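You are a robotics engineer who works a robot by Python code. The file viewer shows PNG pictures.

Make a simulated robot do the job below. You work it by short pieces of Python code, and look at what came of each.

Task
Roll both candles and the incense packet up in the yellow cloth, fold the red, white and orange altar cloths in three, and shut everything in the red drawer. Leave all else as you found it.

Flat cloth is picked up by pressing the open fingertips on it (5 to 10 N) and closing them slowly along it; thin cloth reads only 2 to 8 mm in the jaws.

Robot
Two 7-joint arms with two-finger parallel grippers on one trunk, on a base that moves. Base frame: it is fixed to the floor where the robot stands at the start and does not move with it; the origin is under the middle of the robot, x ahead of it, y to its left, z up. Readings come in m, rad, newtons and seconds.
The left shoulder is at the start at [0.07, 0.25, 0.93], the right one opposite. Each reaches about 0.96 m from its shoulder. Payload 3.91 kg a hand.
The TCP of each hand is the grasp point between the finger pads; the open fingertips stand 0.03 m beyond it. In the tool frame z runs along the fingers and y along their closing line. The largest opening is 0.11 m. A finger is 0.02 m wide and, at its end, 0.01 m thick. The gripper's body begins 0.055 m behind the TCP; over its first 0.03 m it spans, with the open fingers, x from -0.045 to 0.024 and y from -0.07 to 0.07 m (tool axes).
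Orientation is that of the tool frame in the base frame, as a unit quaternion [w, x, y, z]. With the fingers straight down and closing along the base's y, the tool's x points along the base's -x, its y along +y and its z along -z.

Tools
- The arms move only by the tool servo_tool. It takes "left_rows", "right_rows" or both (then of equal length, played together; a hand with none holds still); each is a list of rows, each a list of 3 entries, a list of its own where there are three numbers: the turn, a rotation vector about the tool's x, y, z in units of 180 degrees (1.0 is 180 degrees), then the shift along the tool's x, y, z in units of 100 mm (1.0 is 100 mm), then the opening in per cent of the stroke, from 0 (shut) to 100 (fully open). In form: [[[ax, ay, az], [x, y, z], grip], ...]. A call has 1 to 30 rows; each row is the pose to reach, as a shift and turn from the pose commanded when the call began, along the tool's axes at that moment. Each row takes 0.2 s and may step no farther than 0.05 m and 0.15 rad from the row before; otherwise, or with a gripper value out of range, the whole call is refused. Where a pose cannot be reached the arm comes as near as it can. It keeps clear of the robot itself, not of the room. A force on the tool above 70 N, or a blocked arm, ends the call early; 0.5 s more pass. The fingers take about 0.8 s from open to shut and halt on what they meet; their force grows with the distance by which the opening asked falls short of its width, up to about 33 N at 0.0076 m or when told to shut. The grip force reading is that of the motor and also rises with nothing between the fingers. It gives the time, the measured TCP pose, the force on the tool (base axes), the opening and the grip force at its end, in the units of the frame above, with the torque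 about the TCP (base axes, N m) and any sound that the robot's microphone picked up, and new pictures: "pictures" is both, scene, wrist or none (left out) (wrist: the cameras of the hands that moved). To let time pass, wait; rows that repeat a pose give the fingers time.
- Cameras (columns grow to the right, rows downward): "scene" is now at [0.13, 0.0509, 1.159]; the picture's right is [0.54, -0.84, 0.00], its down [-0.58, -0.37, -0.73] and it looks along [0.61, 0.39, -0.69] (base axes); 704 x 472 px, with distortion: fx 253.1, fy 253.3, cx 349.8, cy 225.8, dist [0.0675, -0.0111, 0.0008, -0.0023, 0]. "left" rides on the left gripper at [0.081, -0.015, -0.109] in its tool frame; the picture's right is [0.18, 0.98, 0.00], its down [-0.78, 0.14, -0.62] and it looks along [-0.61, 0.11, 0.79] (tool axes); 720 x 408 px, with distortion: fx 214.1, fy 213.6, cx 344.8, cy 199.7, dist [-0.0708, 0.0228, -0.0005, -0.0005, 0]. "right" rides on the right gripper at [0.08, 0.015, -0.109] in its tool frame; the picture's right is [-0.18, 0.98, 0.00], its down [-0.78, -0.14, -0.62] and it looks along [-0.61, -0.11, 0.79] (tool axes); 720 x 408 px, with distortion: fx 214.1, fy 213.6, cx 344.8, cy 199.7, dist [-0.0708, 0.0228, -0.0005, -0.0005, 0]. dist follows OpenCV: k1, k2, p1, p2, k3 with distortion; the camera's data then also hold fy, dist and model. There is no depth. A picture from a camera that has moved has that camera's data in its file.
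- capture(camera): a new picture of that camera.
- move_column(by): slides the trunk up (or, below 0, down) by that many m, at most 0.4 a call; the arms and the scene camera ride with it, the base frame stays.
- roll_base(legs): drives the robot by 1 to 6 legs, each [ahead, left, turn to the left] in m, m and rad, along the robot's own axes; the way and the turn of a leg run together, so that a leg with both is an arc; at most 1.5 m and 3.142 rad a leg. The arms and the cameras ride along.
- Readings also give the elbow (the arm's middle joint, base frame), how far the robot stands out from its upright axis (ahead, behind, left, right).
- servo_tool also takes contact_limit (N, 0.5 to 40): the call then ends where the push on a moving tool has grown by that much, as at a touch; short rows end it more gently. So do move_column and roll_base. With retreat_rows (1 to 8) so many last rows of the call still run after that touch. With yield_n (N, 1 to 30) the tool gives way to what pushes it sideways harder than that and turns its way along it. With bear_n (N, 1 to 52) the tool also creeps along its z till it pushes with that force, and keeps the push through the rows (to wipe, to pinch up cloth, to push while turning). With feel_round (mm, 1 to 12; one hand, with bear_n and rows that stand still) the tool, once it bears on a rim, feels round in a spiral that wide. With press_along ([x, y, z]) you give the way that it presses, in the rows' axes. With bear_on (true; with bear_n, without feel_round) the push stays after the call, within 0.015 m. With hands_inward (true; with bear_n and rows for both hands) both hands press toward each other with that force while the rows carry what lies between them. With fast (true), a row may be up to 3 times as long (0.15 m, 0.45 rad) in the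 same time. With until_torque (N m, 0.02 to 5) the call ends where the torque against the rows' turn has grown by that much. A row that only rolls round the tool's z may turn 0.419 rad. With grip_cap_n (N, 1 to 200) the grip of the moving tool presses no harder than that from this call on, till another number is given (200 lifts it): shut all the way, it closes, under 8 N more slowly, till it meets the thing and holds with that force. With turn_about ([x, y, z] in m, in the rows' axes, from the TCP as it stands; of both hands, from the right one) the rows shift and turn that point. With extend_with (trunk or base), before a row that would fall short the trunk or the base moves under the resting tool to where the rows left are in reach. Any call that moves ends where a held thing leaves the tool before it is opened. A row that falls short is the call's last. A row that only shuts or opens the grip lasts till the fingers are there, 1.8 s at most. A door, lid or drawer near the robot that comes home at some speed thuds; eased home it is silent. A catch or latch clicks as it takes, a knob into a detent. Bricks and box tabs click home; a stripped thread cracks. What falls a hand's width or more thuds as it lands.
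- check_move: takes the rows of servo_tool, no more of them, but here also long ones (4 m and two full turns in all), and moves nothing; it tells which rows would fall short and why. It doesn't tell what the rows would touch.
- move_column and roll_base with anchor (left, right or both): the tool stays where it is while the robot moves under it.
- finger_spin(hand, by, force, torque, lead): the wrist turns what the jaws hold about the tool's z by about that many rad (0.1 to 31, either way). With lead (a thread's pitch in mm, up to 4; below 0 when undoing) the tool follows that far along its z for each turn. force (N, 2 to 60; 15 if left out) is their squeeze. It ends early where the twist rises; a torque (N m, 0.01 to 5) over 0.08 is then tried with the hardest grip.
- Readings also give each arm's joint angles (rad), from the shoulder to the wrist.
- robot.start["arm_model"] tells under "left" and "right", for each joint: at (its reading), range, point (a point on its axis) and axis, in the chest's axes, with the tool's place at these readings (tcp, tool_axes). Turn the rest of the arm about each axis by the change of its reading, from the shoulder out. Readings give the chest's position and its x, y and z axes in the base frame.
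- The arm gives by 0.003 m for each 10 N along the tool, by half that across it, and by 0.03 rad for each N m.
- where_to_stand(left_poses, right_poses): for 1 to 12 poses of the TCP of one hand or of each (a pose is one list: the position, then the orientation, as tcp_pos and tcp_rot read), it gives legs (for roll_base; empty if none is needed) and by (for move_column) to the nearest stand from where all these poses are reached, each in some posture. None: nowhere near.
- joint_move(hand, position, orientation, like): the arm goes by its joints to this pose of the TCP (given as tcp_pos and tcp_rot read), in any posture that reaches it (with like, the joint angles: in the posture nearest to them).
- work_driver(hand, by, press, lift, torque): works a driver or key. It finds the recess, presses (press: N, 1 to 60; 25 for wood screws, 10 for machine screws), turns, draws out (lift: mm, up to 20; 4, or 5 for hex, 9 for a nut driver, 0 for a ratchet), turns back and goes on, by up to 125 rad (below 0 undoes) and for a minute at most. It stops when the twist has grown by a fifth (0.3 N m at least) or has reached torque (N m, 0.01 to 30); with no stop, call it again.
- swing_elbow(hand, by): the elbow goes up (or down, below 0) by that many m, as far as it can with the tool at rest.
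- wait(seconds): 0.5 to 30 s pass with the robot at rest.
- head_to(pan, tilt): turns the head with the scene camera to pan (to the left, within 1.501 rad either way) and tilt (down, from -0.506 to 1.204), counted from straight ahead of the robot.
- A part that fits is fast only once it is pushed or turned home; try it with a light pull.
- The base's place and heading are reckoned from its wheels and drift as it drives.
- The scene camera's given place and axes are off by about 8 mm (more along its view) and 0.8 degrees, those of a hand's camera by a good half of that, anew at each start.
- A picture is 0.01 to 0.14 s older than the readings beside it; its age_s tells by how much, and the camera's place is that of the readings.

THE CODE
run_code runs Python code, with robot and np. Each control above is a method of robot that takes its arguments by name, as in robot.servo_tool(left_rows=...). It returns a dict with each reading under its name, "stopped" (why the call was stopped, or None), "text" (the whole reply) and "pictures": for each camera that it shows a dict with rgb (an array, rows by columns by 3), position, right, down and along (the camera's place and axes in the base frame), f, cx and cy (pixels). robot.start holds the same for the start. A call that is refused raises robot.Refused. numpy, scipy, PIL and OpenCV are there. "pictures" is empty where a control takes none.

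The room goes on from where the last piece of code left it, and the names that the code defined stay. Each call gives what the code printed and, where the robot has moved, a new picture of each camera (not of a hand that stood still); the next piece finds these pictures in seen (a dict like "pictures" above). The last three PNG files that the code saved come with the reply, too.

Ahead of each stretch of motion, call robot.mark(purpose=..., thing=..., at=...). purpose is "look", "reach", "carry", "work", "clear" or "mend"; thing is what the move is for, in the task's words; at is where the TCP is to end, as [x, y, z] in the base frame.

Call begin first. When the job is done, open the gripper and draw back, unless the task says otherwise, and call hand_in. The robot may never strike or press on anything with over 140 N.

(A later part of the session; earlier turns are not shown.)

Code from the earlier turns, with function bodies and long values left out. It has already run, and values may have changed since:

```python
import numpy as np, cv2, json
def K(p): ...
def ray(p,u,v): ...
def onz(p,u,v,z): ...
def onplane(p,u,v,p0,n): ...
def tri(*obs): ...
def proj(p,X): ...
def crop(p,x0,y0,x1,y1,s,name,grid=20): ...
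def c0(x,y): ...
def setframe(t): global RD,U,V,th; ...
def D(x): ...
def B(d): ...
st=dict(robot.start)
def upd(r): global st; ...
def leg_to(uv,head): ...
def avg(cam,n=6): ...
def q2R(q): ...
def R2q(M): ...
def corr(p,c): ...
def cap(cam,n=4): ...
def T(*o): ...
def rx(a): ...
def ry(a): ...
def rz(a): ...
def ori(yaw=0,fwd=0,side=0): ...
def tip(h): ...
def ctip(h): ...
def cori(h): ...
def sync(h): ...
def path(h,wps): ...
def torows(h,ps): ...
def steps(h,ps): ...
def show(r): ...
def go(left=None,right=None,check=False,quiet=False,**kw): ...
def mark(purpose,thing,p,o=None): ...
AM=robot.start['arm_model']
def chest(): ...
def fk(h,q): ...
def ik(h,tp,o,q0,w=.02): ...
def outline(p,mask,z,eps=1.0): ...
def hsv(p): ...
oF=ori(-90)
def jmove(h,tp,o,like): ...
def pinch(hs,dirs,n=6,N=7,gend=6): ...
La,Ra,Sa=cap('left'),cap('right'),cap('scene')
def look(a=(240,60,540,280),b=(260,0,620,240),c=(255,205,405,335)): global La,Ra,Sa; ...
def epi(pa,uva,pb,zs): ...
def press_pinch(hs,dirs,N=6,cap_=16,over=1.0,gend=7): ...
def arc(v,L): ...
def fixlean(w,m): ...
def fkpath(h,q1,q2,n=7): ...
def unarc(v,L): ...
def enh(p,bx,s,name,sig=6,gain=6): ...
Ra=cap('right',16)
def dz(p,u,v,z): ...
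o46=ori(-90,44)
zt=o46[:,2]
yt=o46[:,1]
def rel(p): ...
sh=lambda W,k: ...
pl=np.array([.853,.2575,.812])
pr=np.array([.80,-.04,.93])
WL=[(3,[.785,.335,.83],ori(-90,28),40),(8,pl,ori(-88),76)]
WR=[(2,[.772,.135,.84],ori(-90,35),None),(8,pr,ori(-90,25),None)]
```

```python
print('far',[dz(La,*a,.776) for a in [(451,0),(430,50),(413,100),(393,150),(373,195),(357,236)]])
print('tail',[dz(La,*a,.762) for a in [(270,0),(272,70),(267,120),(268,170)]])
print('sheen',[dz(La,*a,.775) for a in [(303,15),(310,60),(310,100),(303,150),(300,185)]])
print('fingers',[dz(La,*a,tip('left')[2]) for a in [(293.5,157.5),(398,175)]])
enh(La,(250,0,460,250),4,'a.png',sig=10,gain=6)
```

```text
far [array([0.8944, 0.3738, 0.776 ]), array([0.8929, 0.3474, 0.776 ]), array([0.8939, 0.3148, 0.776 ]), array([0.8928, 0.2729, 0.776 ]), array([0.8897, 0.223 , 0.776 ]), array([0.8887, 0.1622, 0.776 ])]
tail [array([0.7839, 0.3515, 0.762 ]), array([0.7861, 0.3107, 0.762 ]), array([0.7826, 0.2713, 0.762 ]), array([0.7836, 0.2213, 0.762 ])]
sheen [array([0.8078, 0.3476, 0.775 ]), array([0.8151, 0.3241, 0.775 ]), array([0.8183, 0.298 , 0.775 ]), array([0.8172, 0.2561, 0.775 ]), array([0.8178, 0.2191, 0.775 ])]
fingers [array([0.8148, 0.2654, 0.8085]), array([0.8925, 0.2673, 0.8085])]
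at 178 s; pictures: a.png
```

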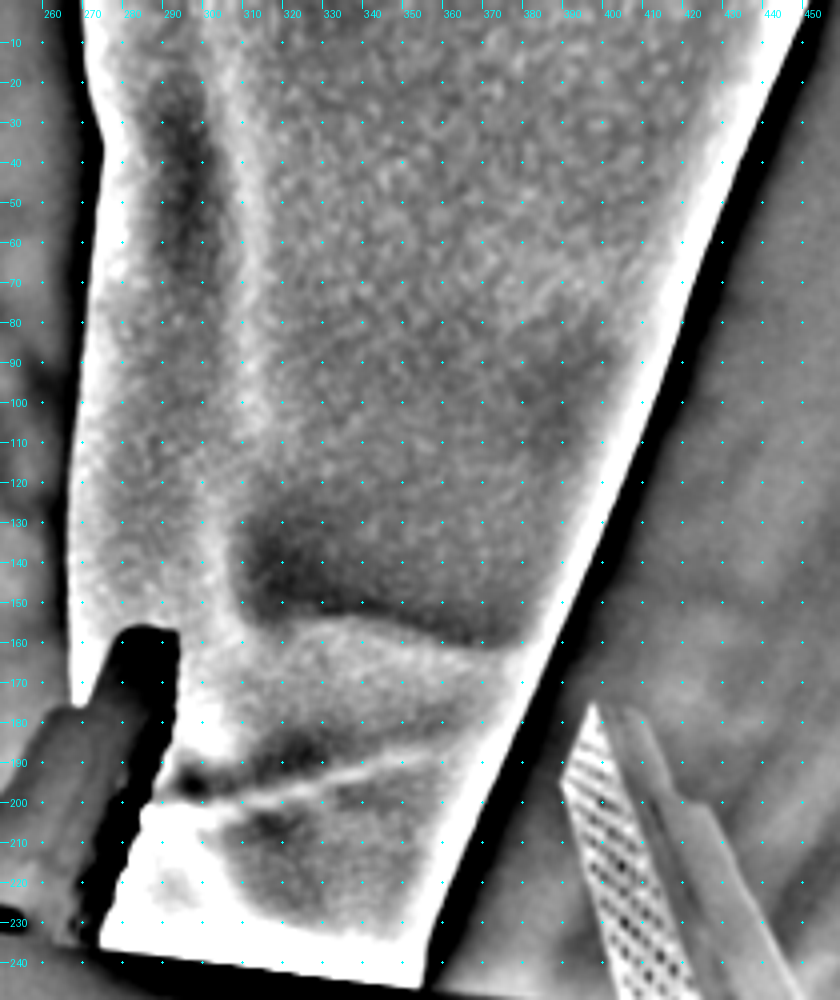

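```python
o2=ori(-88)
pl=np.array([.858,.2575,.7675])
mark('reach','yellow cloth roll',pl,o2)
r=go(left=[(2,[.858,.2575,.797],None,None),(6,pl,None,None)],contact_limit=6)
look(a=(220,0,480,260),b=None,c=(270,235,400,330))
```

```text
t 180.6 stopped: None
left tip [0.857  0.2579 0.7647] w 0.0759 gf 0.0 F [-0.1  0.3  0.4] q [1.272, 0.627, -1.667, 1.778, 1.267, -1.356, -0.335] elb [0.7  0.59 1.07]
right tip [ 0.8008 -0.0403  0.9287] w 0.0215 gf 0.0 F [-0.3 -0.   0.2] q [1.705, 0.792, -1.852, 2.342, -2.077, 1.375, 0.051] elb [ 0.67 -0.4   1.2 ]
  > left joints allow a turn about the tool's z of: [2.618, -3.84]
at 181 s; pictures: scene, left, a.png, c.png
```

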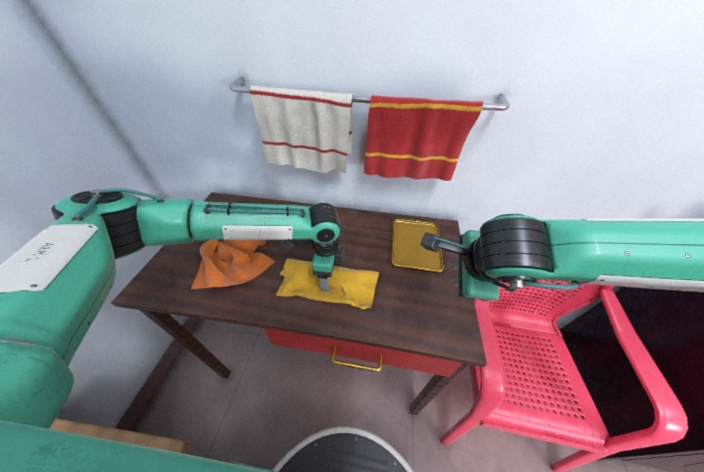

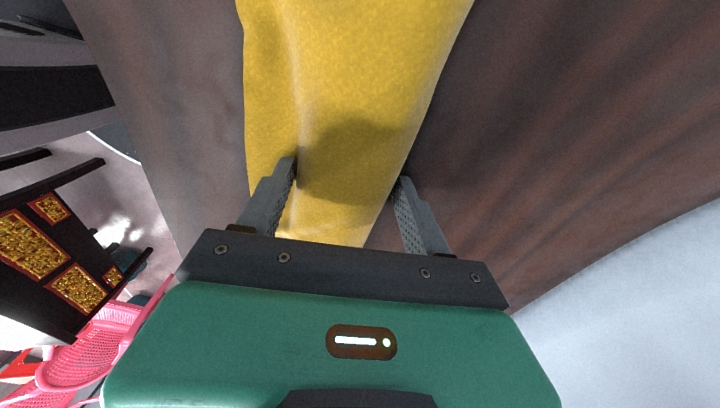

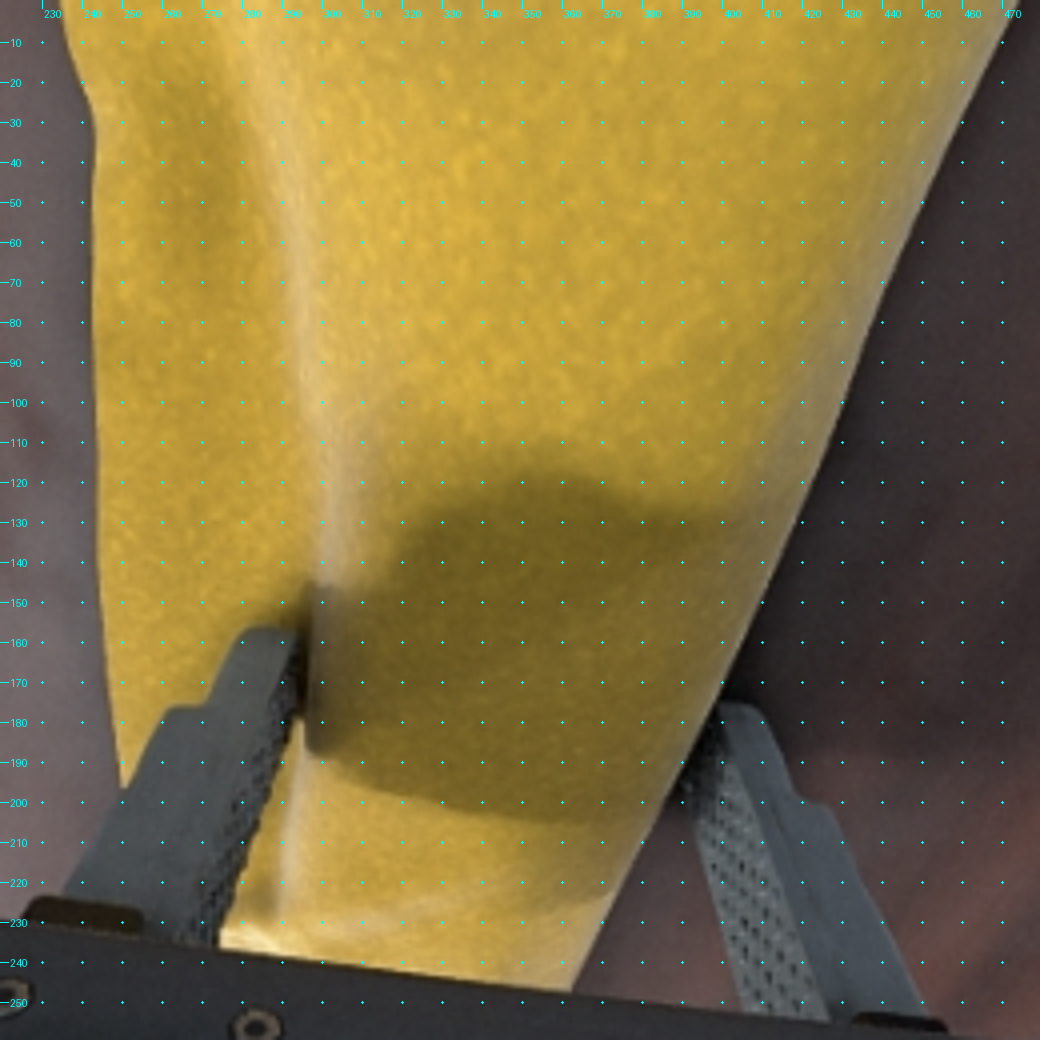

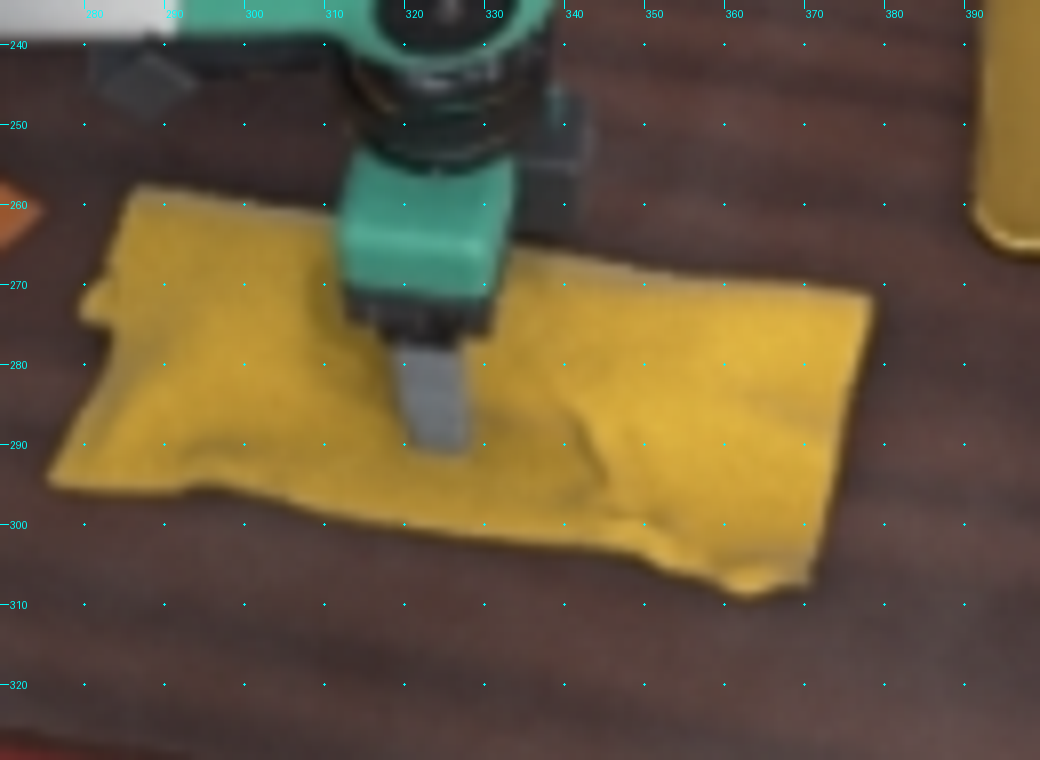

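```python
r=go(left=[(2,ctip('left')+[0,0,-.0017],None,70),(5,None,None,20)],grip_cap_n=18)
look(a=(220,0,480,260),b=None,c=(270,235,400,330))
```

```text
t 182.4 stopped: None
left tip [0.8569 0.2577 0.7636] w 0.0625 gf 16.2 F [0.1 0.9 2.9] q [1.271, 0.623, -1.667, 1.773, 1.272, -1.36, -0.34] elb [0.7  0.59 1.07]
right tip [ 0.8007 -0.0403  0.9287] w 0.0215 gf 0.0 F [-0.3 -0.   0.2] q [1.705, 0.792, -1.854, 2.342, -2.077, 1.375, 0.051] elb [ 0.67 -0.4   1.2 ]
  > left joints allow a turn about the tool's z of: [2.618, -3.491]
at 182 s; pictures: scene, left, a.png, c.png
```

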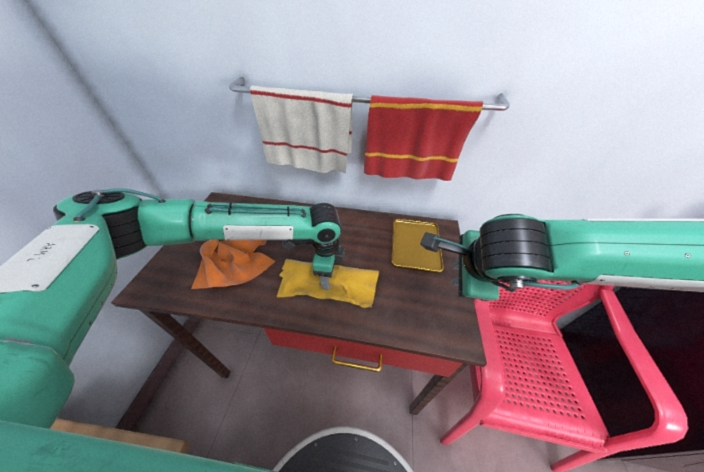

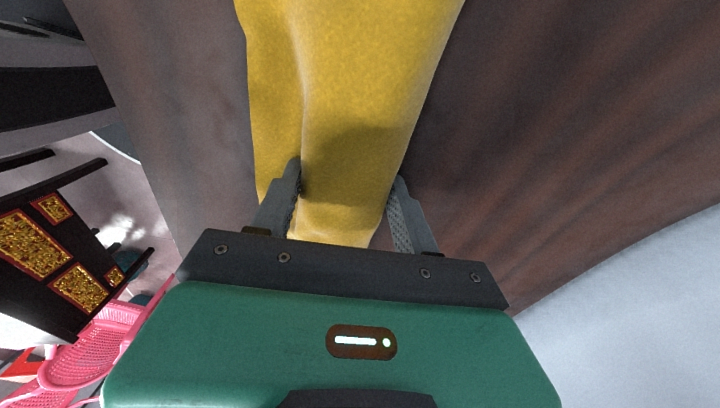

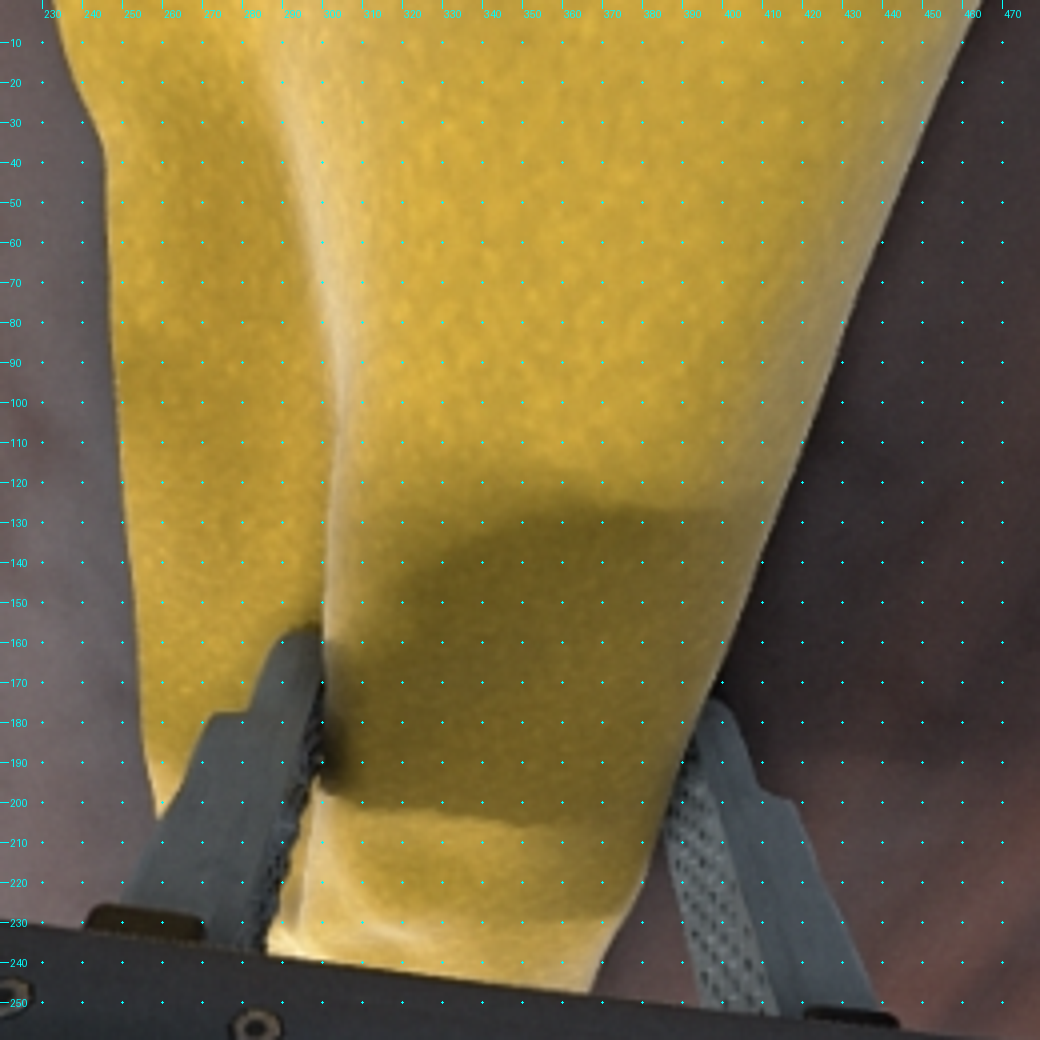

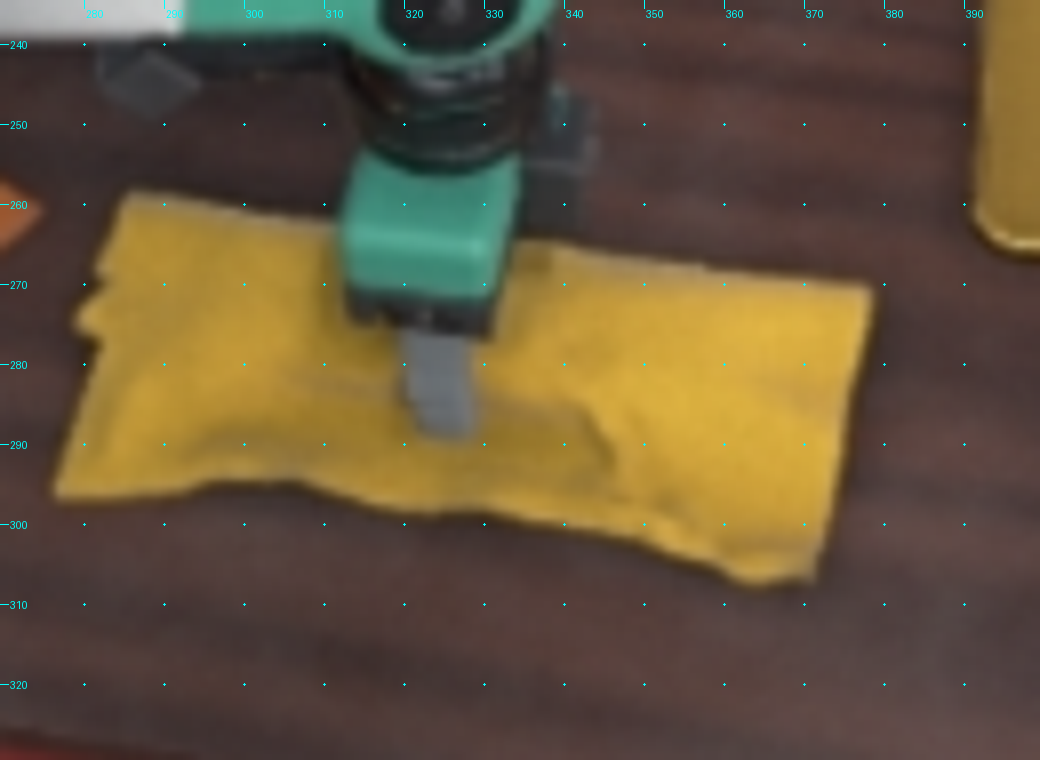

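```python
pl=np.array([.885,.2575,.815])
mark('carry','yellow cloth roll',[1.02,.26,.77],o2)
r=go(left=[(3,[.859,.2575,.780],ori(-88,2),None),(7,pl,ori(-89,20),None)])
look(a=(200,0,500,260),b=None,c=(270,215,400,320))
```

```text
t 184.2 stopped: None
left tip [0.8845 0.2582 0.8125] w 0.0629 gf 17.0 F [-0.2 -0.4 -0.7] q [1.333, 0.681, -1.689, 1.963, 0.944, -1.323, -0.157] elb [0.7  0.61 1.09]
right tip [ 0.8008 -0.0403  0.9288] w 0.0215 gf 0.0 F [-0.3 -0.   0.3] q [1.709, 0.794, -1.852, 2.342, -2.073, 1.377, 0.051] elb [ 0.67 -0.4   1.2 ]
  > left joints allow a turn about the tool's z of: [3.142, -4.363]
at 185 s; pictures: scene, left, a.png, c.png
```

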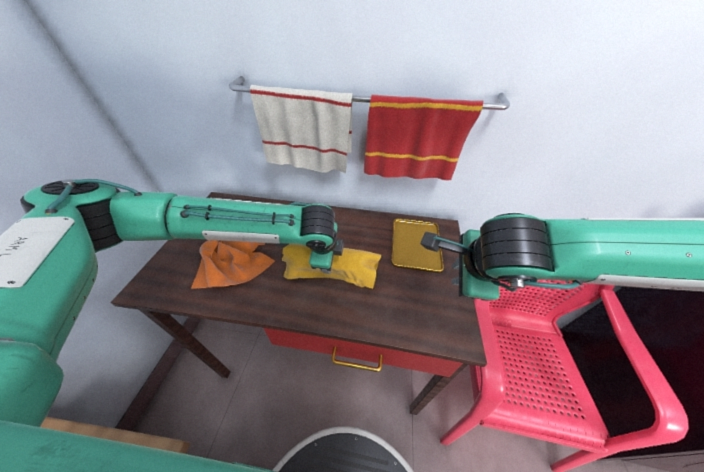

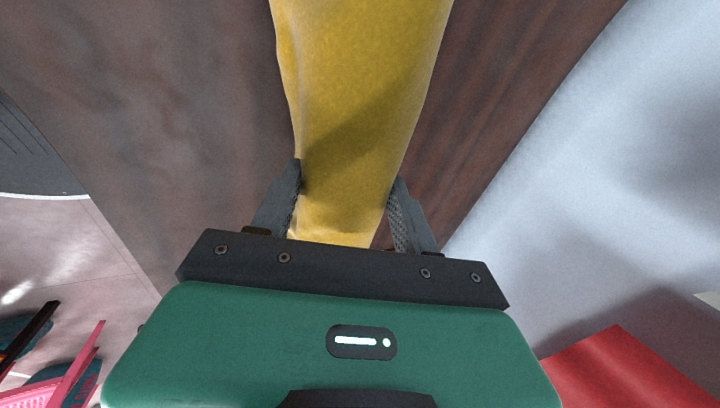

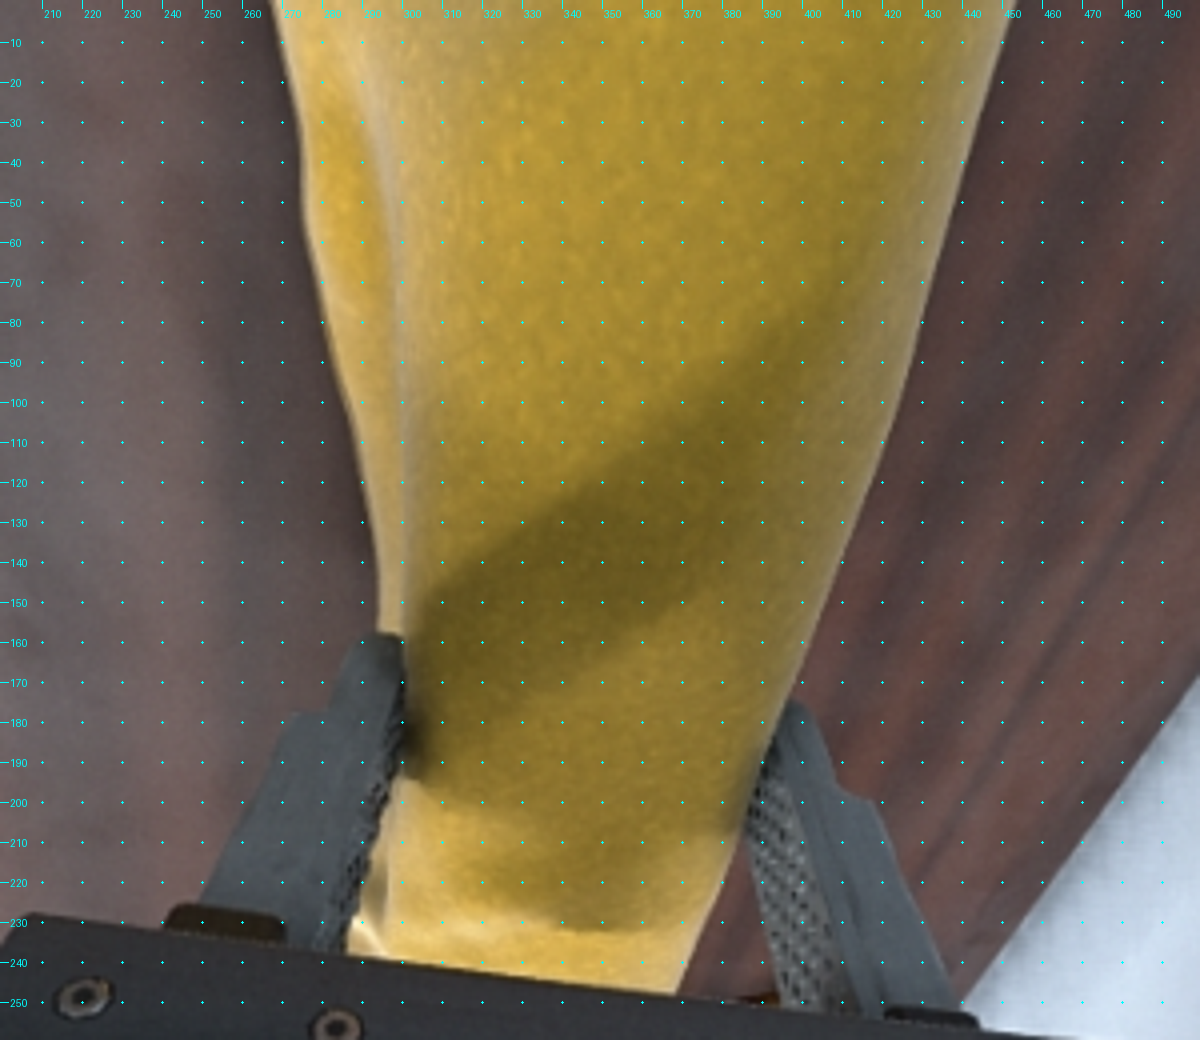

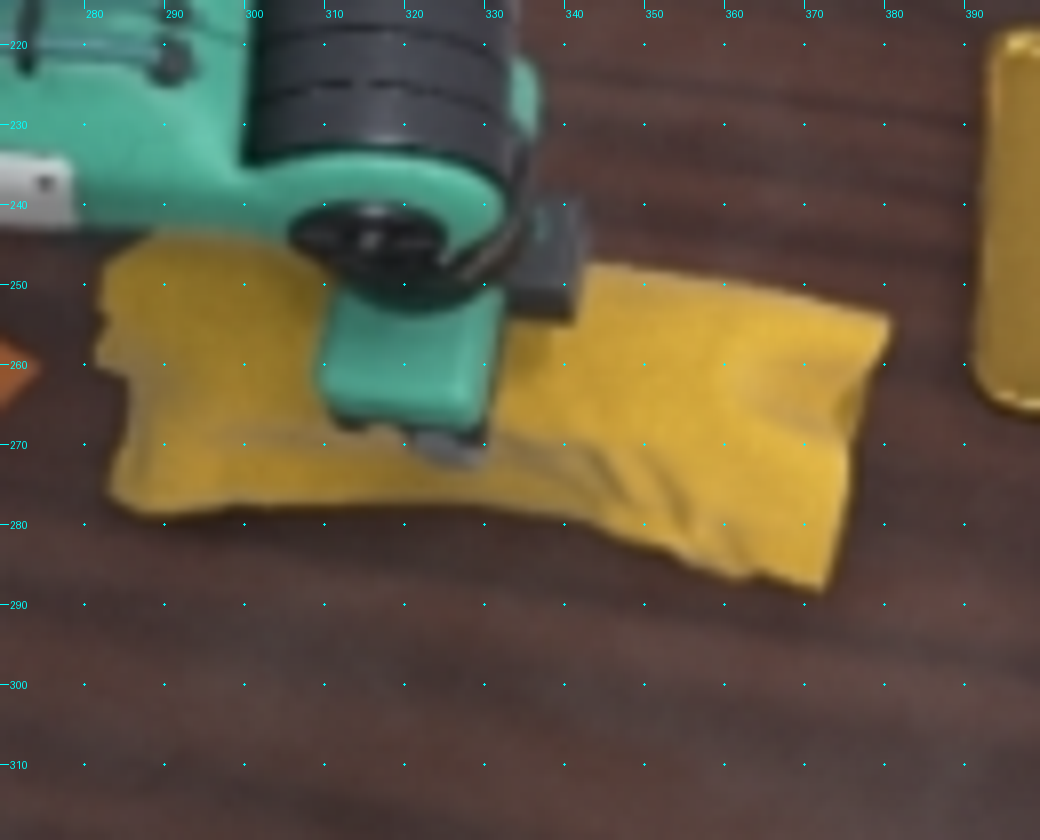

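```python
sync('left')
W1=[(5,[.99,.2575,.832],ori(-90,40),None),(10,[1.078,.2575,.830],ori(-90,56),None)]
W2=[(3,[1.062,.2575,.810],ori(-90,56),None),(6,[1.042,.2575,.795],ori(-90,44),None),(10,[1.018,.2575,.7775],ori(-90,18),None),(13,[1.008,.2575,.766],ori(-90,0),None)]
go(left=W1+[(w[0]+10,)+w[1:] for w in W2],check=True)
for h in('left','right'):
    q=st[h+'_joint angles'];p,M,J=fk(h,q);print(h,[np.linalg.norm(j-(p+M[:,2]*.03)).round(3) for j in J],AM[h]['range'])
```

```text
left steps 0.026 0.113
every row is in reach
left [np.float64(0.613), np.float64(0.622), np.float64(0.558), np.float64(0.48), np.float64(0.373), np.float64(0.22), np.float64(0.165)] [[-1.15192, 2.96706], [-0.40143, 2.56563], [-2.56563, 2.56563], [0.03491, 2.51327], [-2.86234, 2.86234], [-2.00713, 2.00713], [-3.00197, 3.00197]]
right [np.float64(0.48), np.float64(0.488), np.float64(0.452), np.float64(0.47), np.float64(0.365), np.float64(0.22), np.float64(0.165)] [[-1.15192, 2.96706], [-0.40143, 2.56563], [-2.56563, 2.56563], [0.03491, 2.51327], [-2.86234, 2.86234], [-2.00713, 2.00713], [-3.00197, 3.00197]]
at 185 s; pictures: scene
```

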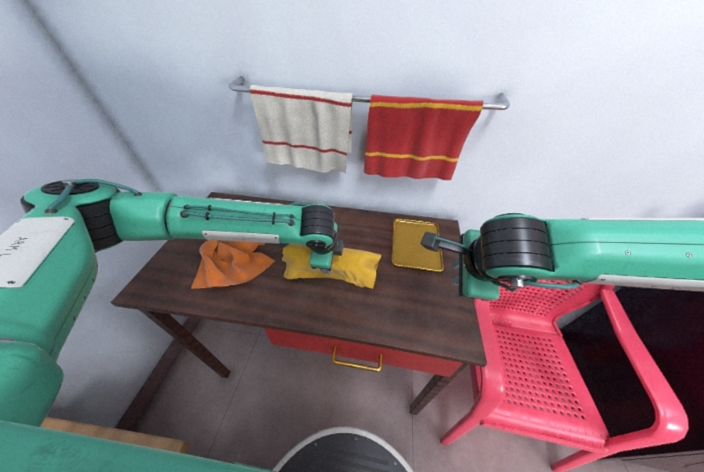

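```python
mark('carry','yellow cloth roll',[1.008,.2575,.766],ori(-90))
r=go(left=W1)
look(a=(200,0,500,260),b=None,c=(270,190,400,290))
```

```text
t 186.0 stopped: stopped in row 4 (left hand): the held thing left the tool; the commanded pose is now the measured one
left tip [0.9449 0.2575 0.8258] w 0.044 gf 0.0 F [-0.1 -0.6  0.5] q [1.335, 0.66, -1.709, 1.906, 0.707, -1.253, -0.119] elb [0.7  0.6  1.09]
right tip [ 0.8009 -0.0404  0.9286] w 0.0215 gf 0.1 F [-0.  -0.1  0. ] q [1.705, 0.792, -1.854, 2.342, -2.077, 1.375, 0.051] elb [ 0.67 -0.4   1.2 ]
  > left joints allow a turn about the tool's z of: [3.491, -4.363]
  > stopped in row 4 (left hand): the held thing left the tool; the commanded pose is now the measured one
at 187 s; pictures: scene, left, a.png, c.png
```

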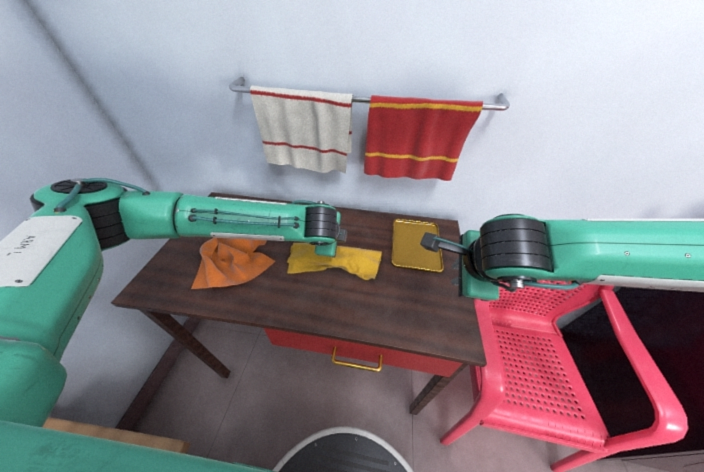

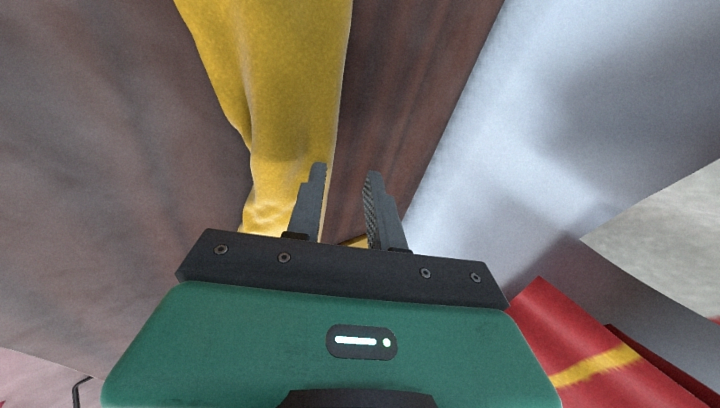

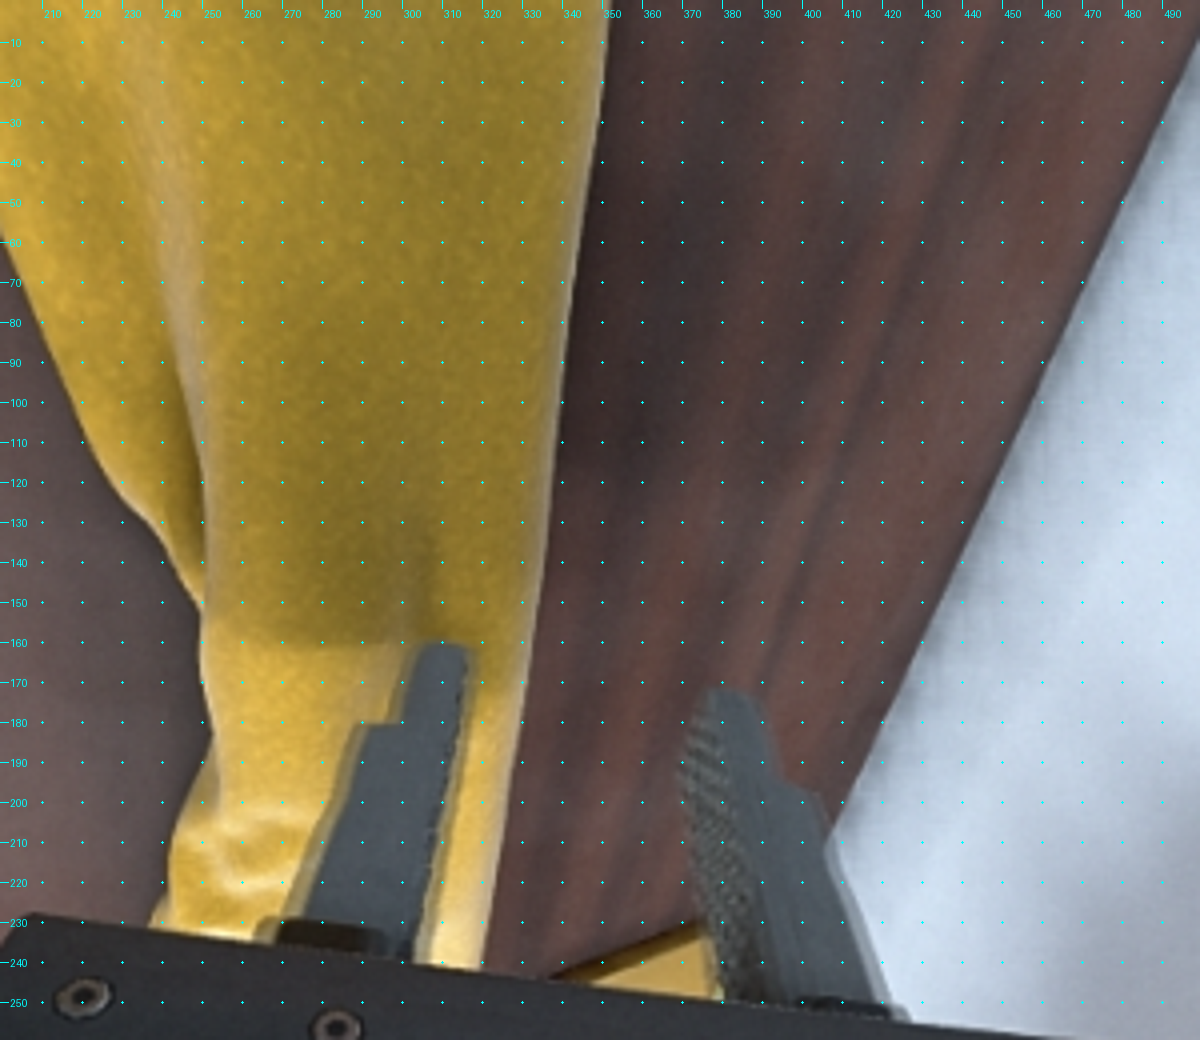

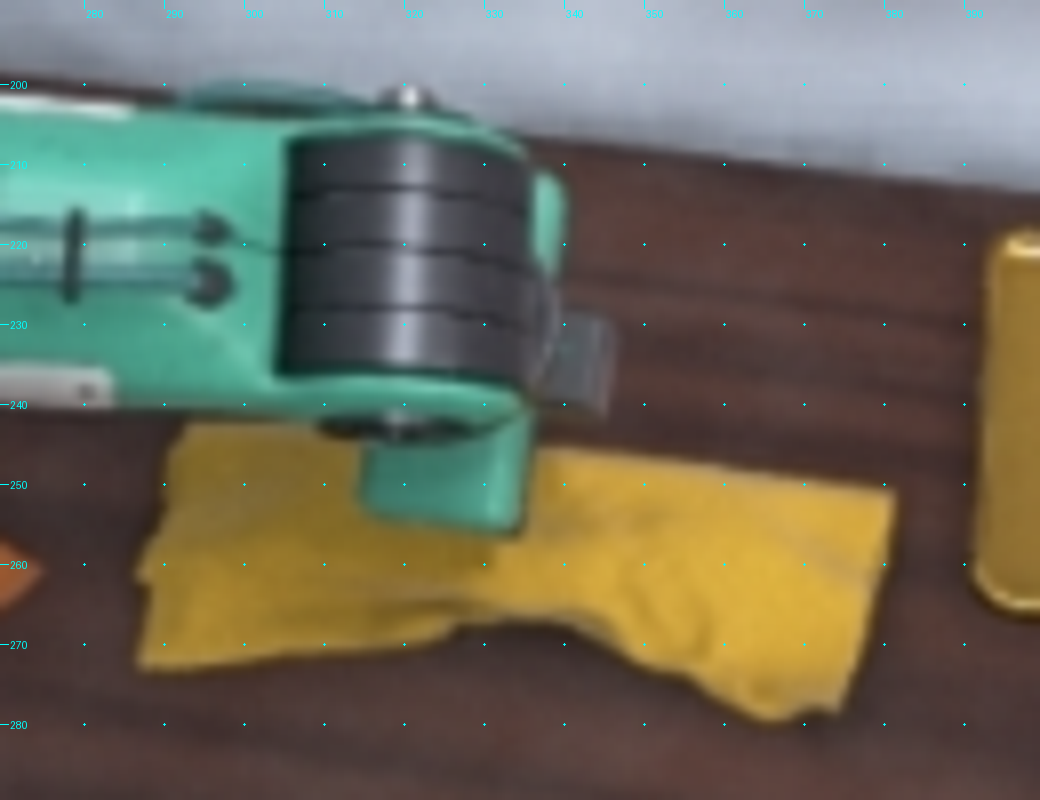

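```python
look(a=None,b=None,c=(270,225,400,290))
print('far',[dz(Sa,*a,.781) for a in [(293,242.5),(310,243.5),(340,245.5),(360,248),(381,251)]])
print('near',[dz(Sa,*a,.762) for a in [(287,272.7),(310,271),(335,267),(350,272),(365,279.5),(374,278.5)]])
print('La far',[dz(La,*a,.778) for a in [(351,2),(343,70),(333,150),(324,210)]])
print('La near',[dz(La,*a,.772) for a in [(240,60),(250,120),(250,160),(254,195)]])
np.set_printoptions(precision=3,suppress=True,linewidth=160)
q0=np.array([1.03,0.79,-1.68,2.21,-0.62,-1.48,0.15])
for tp,o in [((.93,.14,.85),ori(90,0)),((.94,.14,.765),ori(90,0)),((1.05,.14,.85),ori(90,0)),((1.05,.14,.765),ori(90,-20)),((1.10,-.03,.975),ori(90,120)),((1.10,.27,.975),ori(90,120)),((.75,-.08,.80),ori(90,0)),((.72,-.08,.78),ori(90,45)),((.9,-.08,.78),ori(90,-45)),((.9,.2,.78),ori(90,-45)),((.72,.2,.78),ori(90,45)),((.5,.05,.68),ori(90,0))]:
    q,e,el=ik('right',tp,o,q0);print(tp,q,round(e,3),el)
```

```text
far [array([0.9472, 0.3901, 0.781 ]), array([0.952 , 0.3369, 0.781 ]), array([0.9596, 0.2429, 0.781 ]), array([0.9601, 0.18  , 0.781 ]), array([0.9592, 0.115 , 0.781 ])]
near [array([0.8492, 0.3788, 0.762 ]), array([0.8655, 0.3148, 0.762 ]), array([0.8911, 0.2454, 0.762 ]), array([0.8812, 0.1984, 0.762 ]), array([0.8633, 0.152 , 0.762 ]), array([0.871 , 0.1268, 0.762 ])]
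La far [array([0.9594, 0.3612, 0.778 ]), array([0.9617, 0.3207, 0.778 ]), array([0.9647, 0.2529, 0.778 ]), array([0.9657, 0.1769, 0.778 ])]
La near [array([0.8893, 0.3186, 0.772 ]), array([0.8929, 0.2809, 0.772 ]), array([0.8907, 0.2485, 0.772 ]), array([0.8914, 0.2128, 0.772 ])]
(0.93, 0.14, 0.85) [ 1.01   0.09  -0.997  1.381  0.886 -1.89  -0.566] 0.001 [ 0.726 -0.152  0.966]
(0.94, 0.14, 0.765) [ 0.934  0.079 -1.049  1.254  0.816 -1.73  -0.637] 0.001 [ 0.71  -0.147  0.94 ]
(1.05, 0.14, 0.85) [ 1.16  -0.111 -0.853  0.779  0.732 -1.737 -0.916] 0.001 [ 0.751 -0.073  1.023]
(1.05, 0.14, 0.765) [ 1.265 -0.316 -0.572  0.107  0.583 -1.59  -1.2  ] 0.322 [0.747 0.002 1.072]
(1.1, -0.03, 0.975) [ 1.156  0.488 -1.746  1.39  -1.048 -1.342  0.659] 0.0 [ 0.712 -0.302  1.02 ]
(1.1, 0.27, 0.975) [ 1.133 -0.227 -1.776  0.766 -0.919 -1.367  0.574] 0.001 [ 0.73  -0.023  1.003]
(0.75, -0.08, 0.8) [ 1.013  0.869 -1.37   2.156  1.146 -1.572 -0.325] 0.001 [ 0.615 -0.425  1.028]
(0.72, -0.08, 0.78) [ 0.868  0.944 -1.796  2.447 -0.102 -1.503  0.134] 0.0 [ 0.569 -0.444  1.004]
(0.9, -0.08, 0.78) [ 1.237  0.344 -1.572  0.874  1.807 -1.957 -0.997] 0.002 [ 0.744 -0.249  1.044]
(0.9, 0.2, 0.78) [ 1.212 -0.351 -1.292  0.185  1.519 -1.948 -0.991] 0.118 [0.73  0.023 1.045]
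(0.72, 0.2, 0.78) [ 0.697  0.11  -1.604  2.018 -0.099 -1.908 -0.005] 0.0 [ 0.638 -0.156  0.862]
(0.5, 0.05, 0.68) [ 0.546  0.52  -1.703  2.319  0.482 -1.719  0.2  ] 0.0 [ 0.564 -0.313  0.863]
at 187 s; pictures: c.png
```

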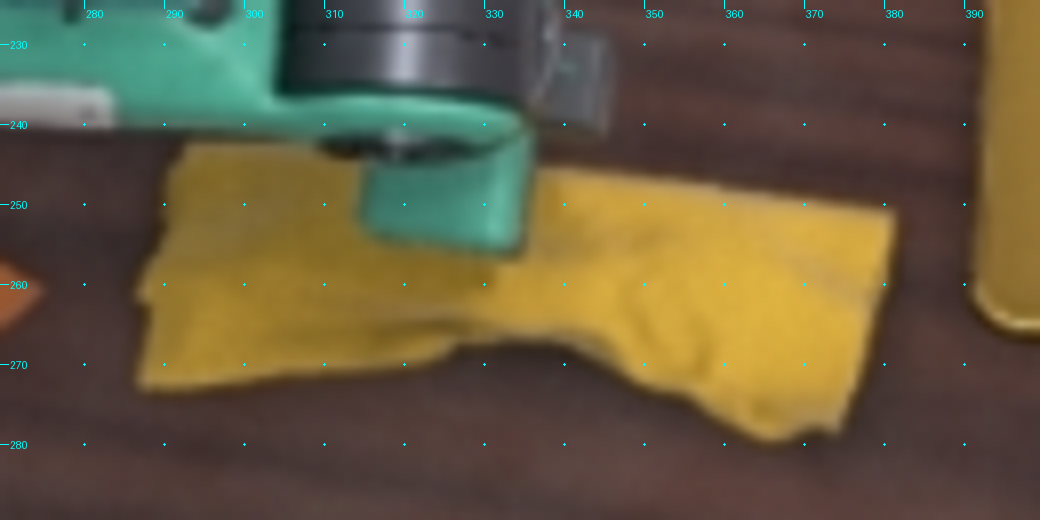

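```python
qa=np.array(st['right_joint angles'])
for tp,o in [((.93,.12,.86),ori(90,15)),((.90,.05,.88),ori(90,30)),((.85,-.02,.90),ori(90,35))]:
    q,e,el=ik('right',tp,o,np.array([1.3,0.4,-1.6,1.7,.8,-1.4,-.3]));print(tp,q,round(e,3),el)
    for t in np.linspace(0,1,9):
        p,M,J=fk('right',qa+(q-qa)*t);print('   ',D(p+M[:,2]*.03),'cam',D(p+M@[.09,0,-.11]),'wrist',D(J[5]))
```

```text
(0.93, 0.12, 0.86) [ 1.309  0.3   -1.487  1.621  1.067 -1.521 -0.263] 0.0 [ 0.757 -0.232  1.07 ]
    [ 0.798 -0.042  0.929] cam [0.739 0.048 1.056] wrist [ 0.705 -0.042  1.129]
    [0.745 0.058 0.92 ] cam [0.74  0.09  1.083] wrist [ 0.731 -0.023  1.124]
    [0.722 0.154 0.968] cam [0.771 0.117 1.123] wrist [ 0.756 -0.003  1.118]
    [0.758 0.225 1.041] cam [0.829 0.121 1.149] wrist [0.779 0.018 1.113]
    [0.844 0.254 1.091] cam [0.894 0.104 1.145] wrist [0.801 0.039 1.106]
    [0.944 0.241 1.084] cam [0.94  0.076 1.108] wrist [0.821 0.06  1.1  ]
    [1.008 0.201 1.019] cam [0.951 0.05  1.056] wrist [0.84  0.08  1.092]
    [1.002 0.156 0.927] cam [0.929 0.034 1.013] wrist [0.857 0.1   1.083]
    [0.93 0.12 0.86] cam [0.894 0.03  0.995] wrist [0.873 0.12  1.073]
(0.9, 0.05, 0.88) [ 1.307  0.522 -1.543  1.978  0.798 -1.507 -0.104] 0.0 [ 0.726 -0.315  1.077]
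    [ 0.798 -0.042  0.929] cam [0.739 0.048 1.056] wrist [ 0.705 -0.042  1.129]
    [0.733 0.05  0.919] cam [0.726 0.082 1.082] wrist [ 0.718 -0.031  1.123]
    [0.696 0.135 0.963] cam [0.743 0.1   1.119] wrist [ 0.729 -0.019  1.116]
    [0.711 0.197 1.033] cam [0.786 0.099 1.145] wrist [ 0.741 -0.007  1.11 ]
    [0.778 0.222 1.086] cam [0.838 0.078 1.142] wrist [0.752 0.004 1.103]
    [0.867 0.209 1.089] cam [0.878 0.045 1.11 ] wrist [0.762 0.016 1.095]
    [0.935 0.167 1.037] cam [0.888 0.009 1.062] wrist [0.772 0.028 1.087]
    [0.948 0.109 0.954] cam [ 0.867 -0.021  1.02 ] wrist [0.781 0.039 1.079]
    [0.9  0.05 0.88] cam [ 0.83  -0.04   1.001] wrist [0.79  0.05  1.071]
(0.85, -0.02, 0.9) [ 1.297  0.741 -1.551  2.246  0.699 -1.529 -0.058] 0.0 [ 0.678 -0.388  1.086]
    [ 0.798 -0.042  0.929] cam [0.739 0.048 1.056] wrist [ 0.705 -0.042  1.129]
    [0.724 0.044 0.92 ] cam [0.716 0.075 1.083] wrist [ 0.708 -0.039  1.123]
    [0.676 0.121 0.966] cam [0.723 0.085 1.121] wrist [ 0.71  -0.035  1.117]
    [0.681 0.173 1.037] cam [0.757 0.074 1.148] wrist [ 0.713 -0.032  1.111]
    [0.738 0.19  1.092] cam [0.8   0.045 1.147] wrist [ 0.715 -0.029  1.105]
    [0.818 0.169 1.099] cam [0.833 0.004 1.117] wrist [ 0.717 -0.026  1.099]
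    [0.882 0.119 1.052] cam [ 0.837 -0.04   1.071] wrist [ 0.72  -0.024  1.093]
    [0.895 0.052 0.973] cam [ 0.811 -0.08   1.031] wrist [ 0.722 -0.022  1.087]
    [ 0.85 -0.02  0.9 ] cam [ 0.77  -0.11   1.015] wrist [ 0.724 -0.02   1.08 ]
at 187 s; pictures: none, as the robot has not moved
```

```python
pl=np.array([.948,.368,.812])
mark('mend','yellow cloth roll',pl,oF)
r=go(left=[(7,pl,oF,38)],quiet=True)
tp=(.935,.125,.84);o=ori(90,8)
q,e,el=ik('right',tp,o,np.array([1.3,0.4,-1.6,1.7,.8,-1.4,-.3]));print(q,e)
mark('mend','yellow cloth roll',tp,o)
try: r=jmove('right',tp,o,q)
except robot.Refused as ex: print('refused',ex)
look(a=(240,60,440,230),b=(260,60,460,230),c=(270,205,400,300))
```

```text
[ 1.281  0.258 -1.464  1.496  1.157 -1.532 -0.353] 0.0001320820627077877
t 194.1 stopped: None
left tip [0.948 0.368 0.812] w 0.0381 gf 0.0 F [0.  0.1 0.5] q [1.391, 0.737, -1.655, 1.555, 1.436, -1.365, -0.73] elb [0.69 0.62 1.11]
right tip [0.935 0.125 0.84 ] w 0.0215 gf 0.0 F [ 0.1 -0.3  0.2] q [1.26, 0.264, -1.431, 1.515, 1.131, -1.557, -0.353] elb [ 0.75 -0.22  1.05]
at 194 s; pictures: scene, right, left, a.png, b.png, c.png
```

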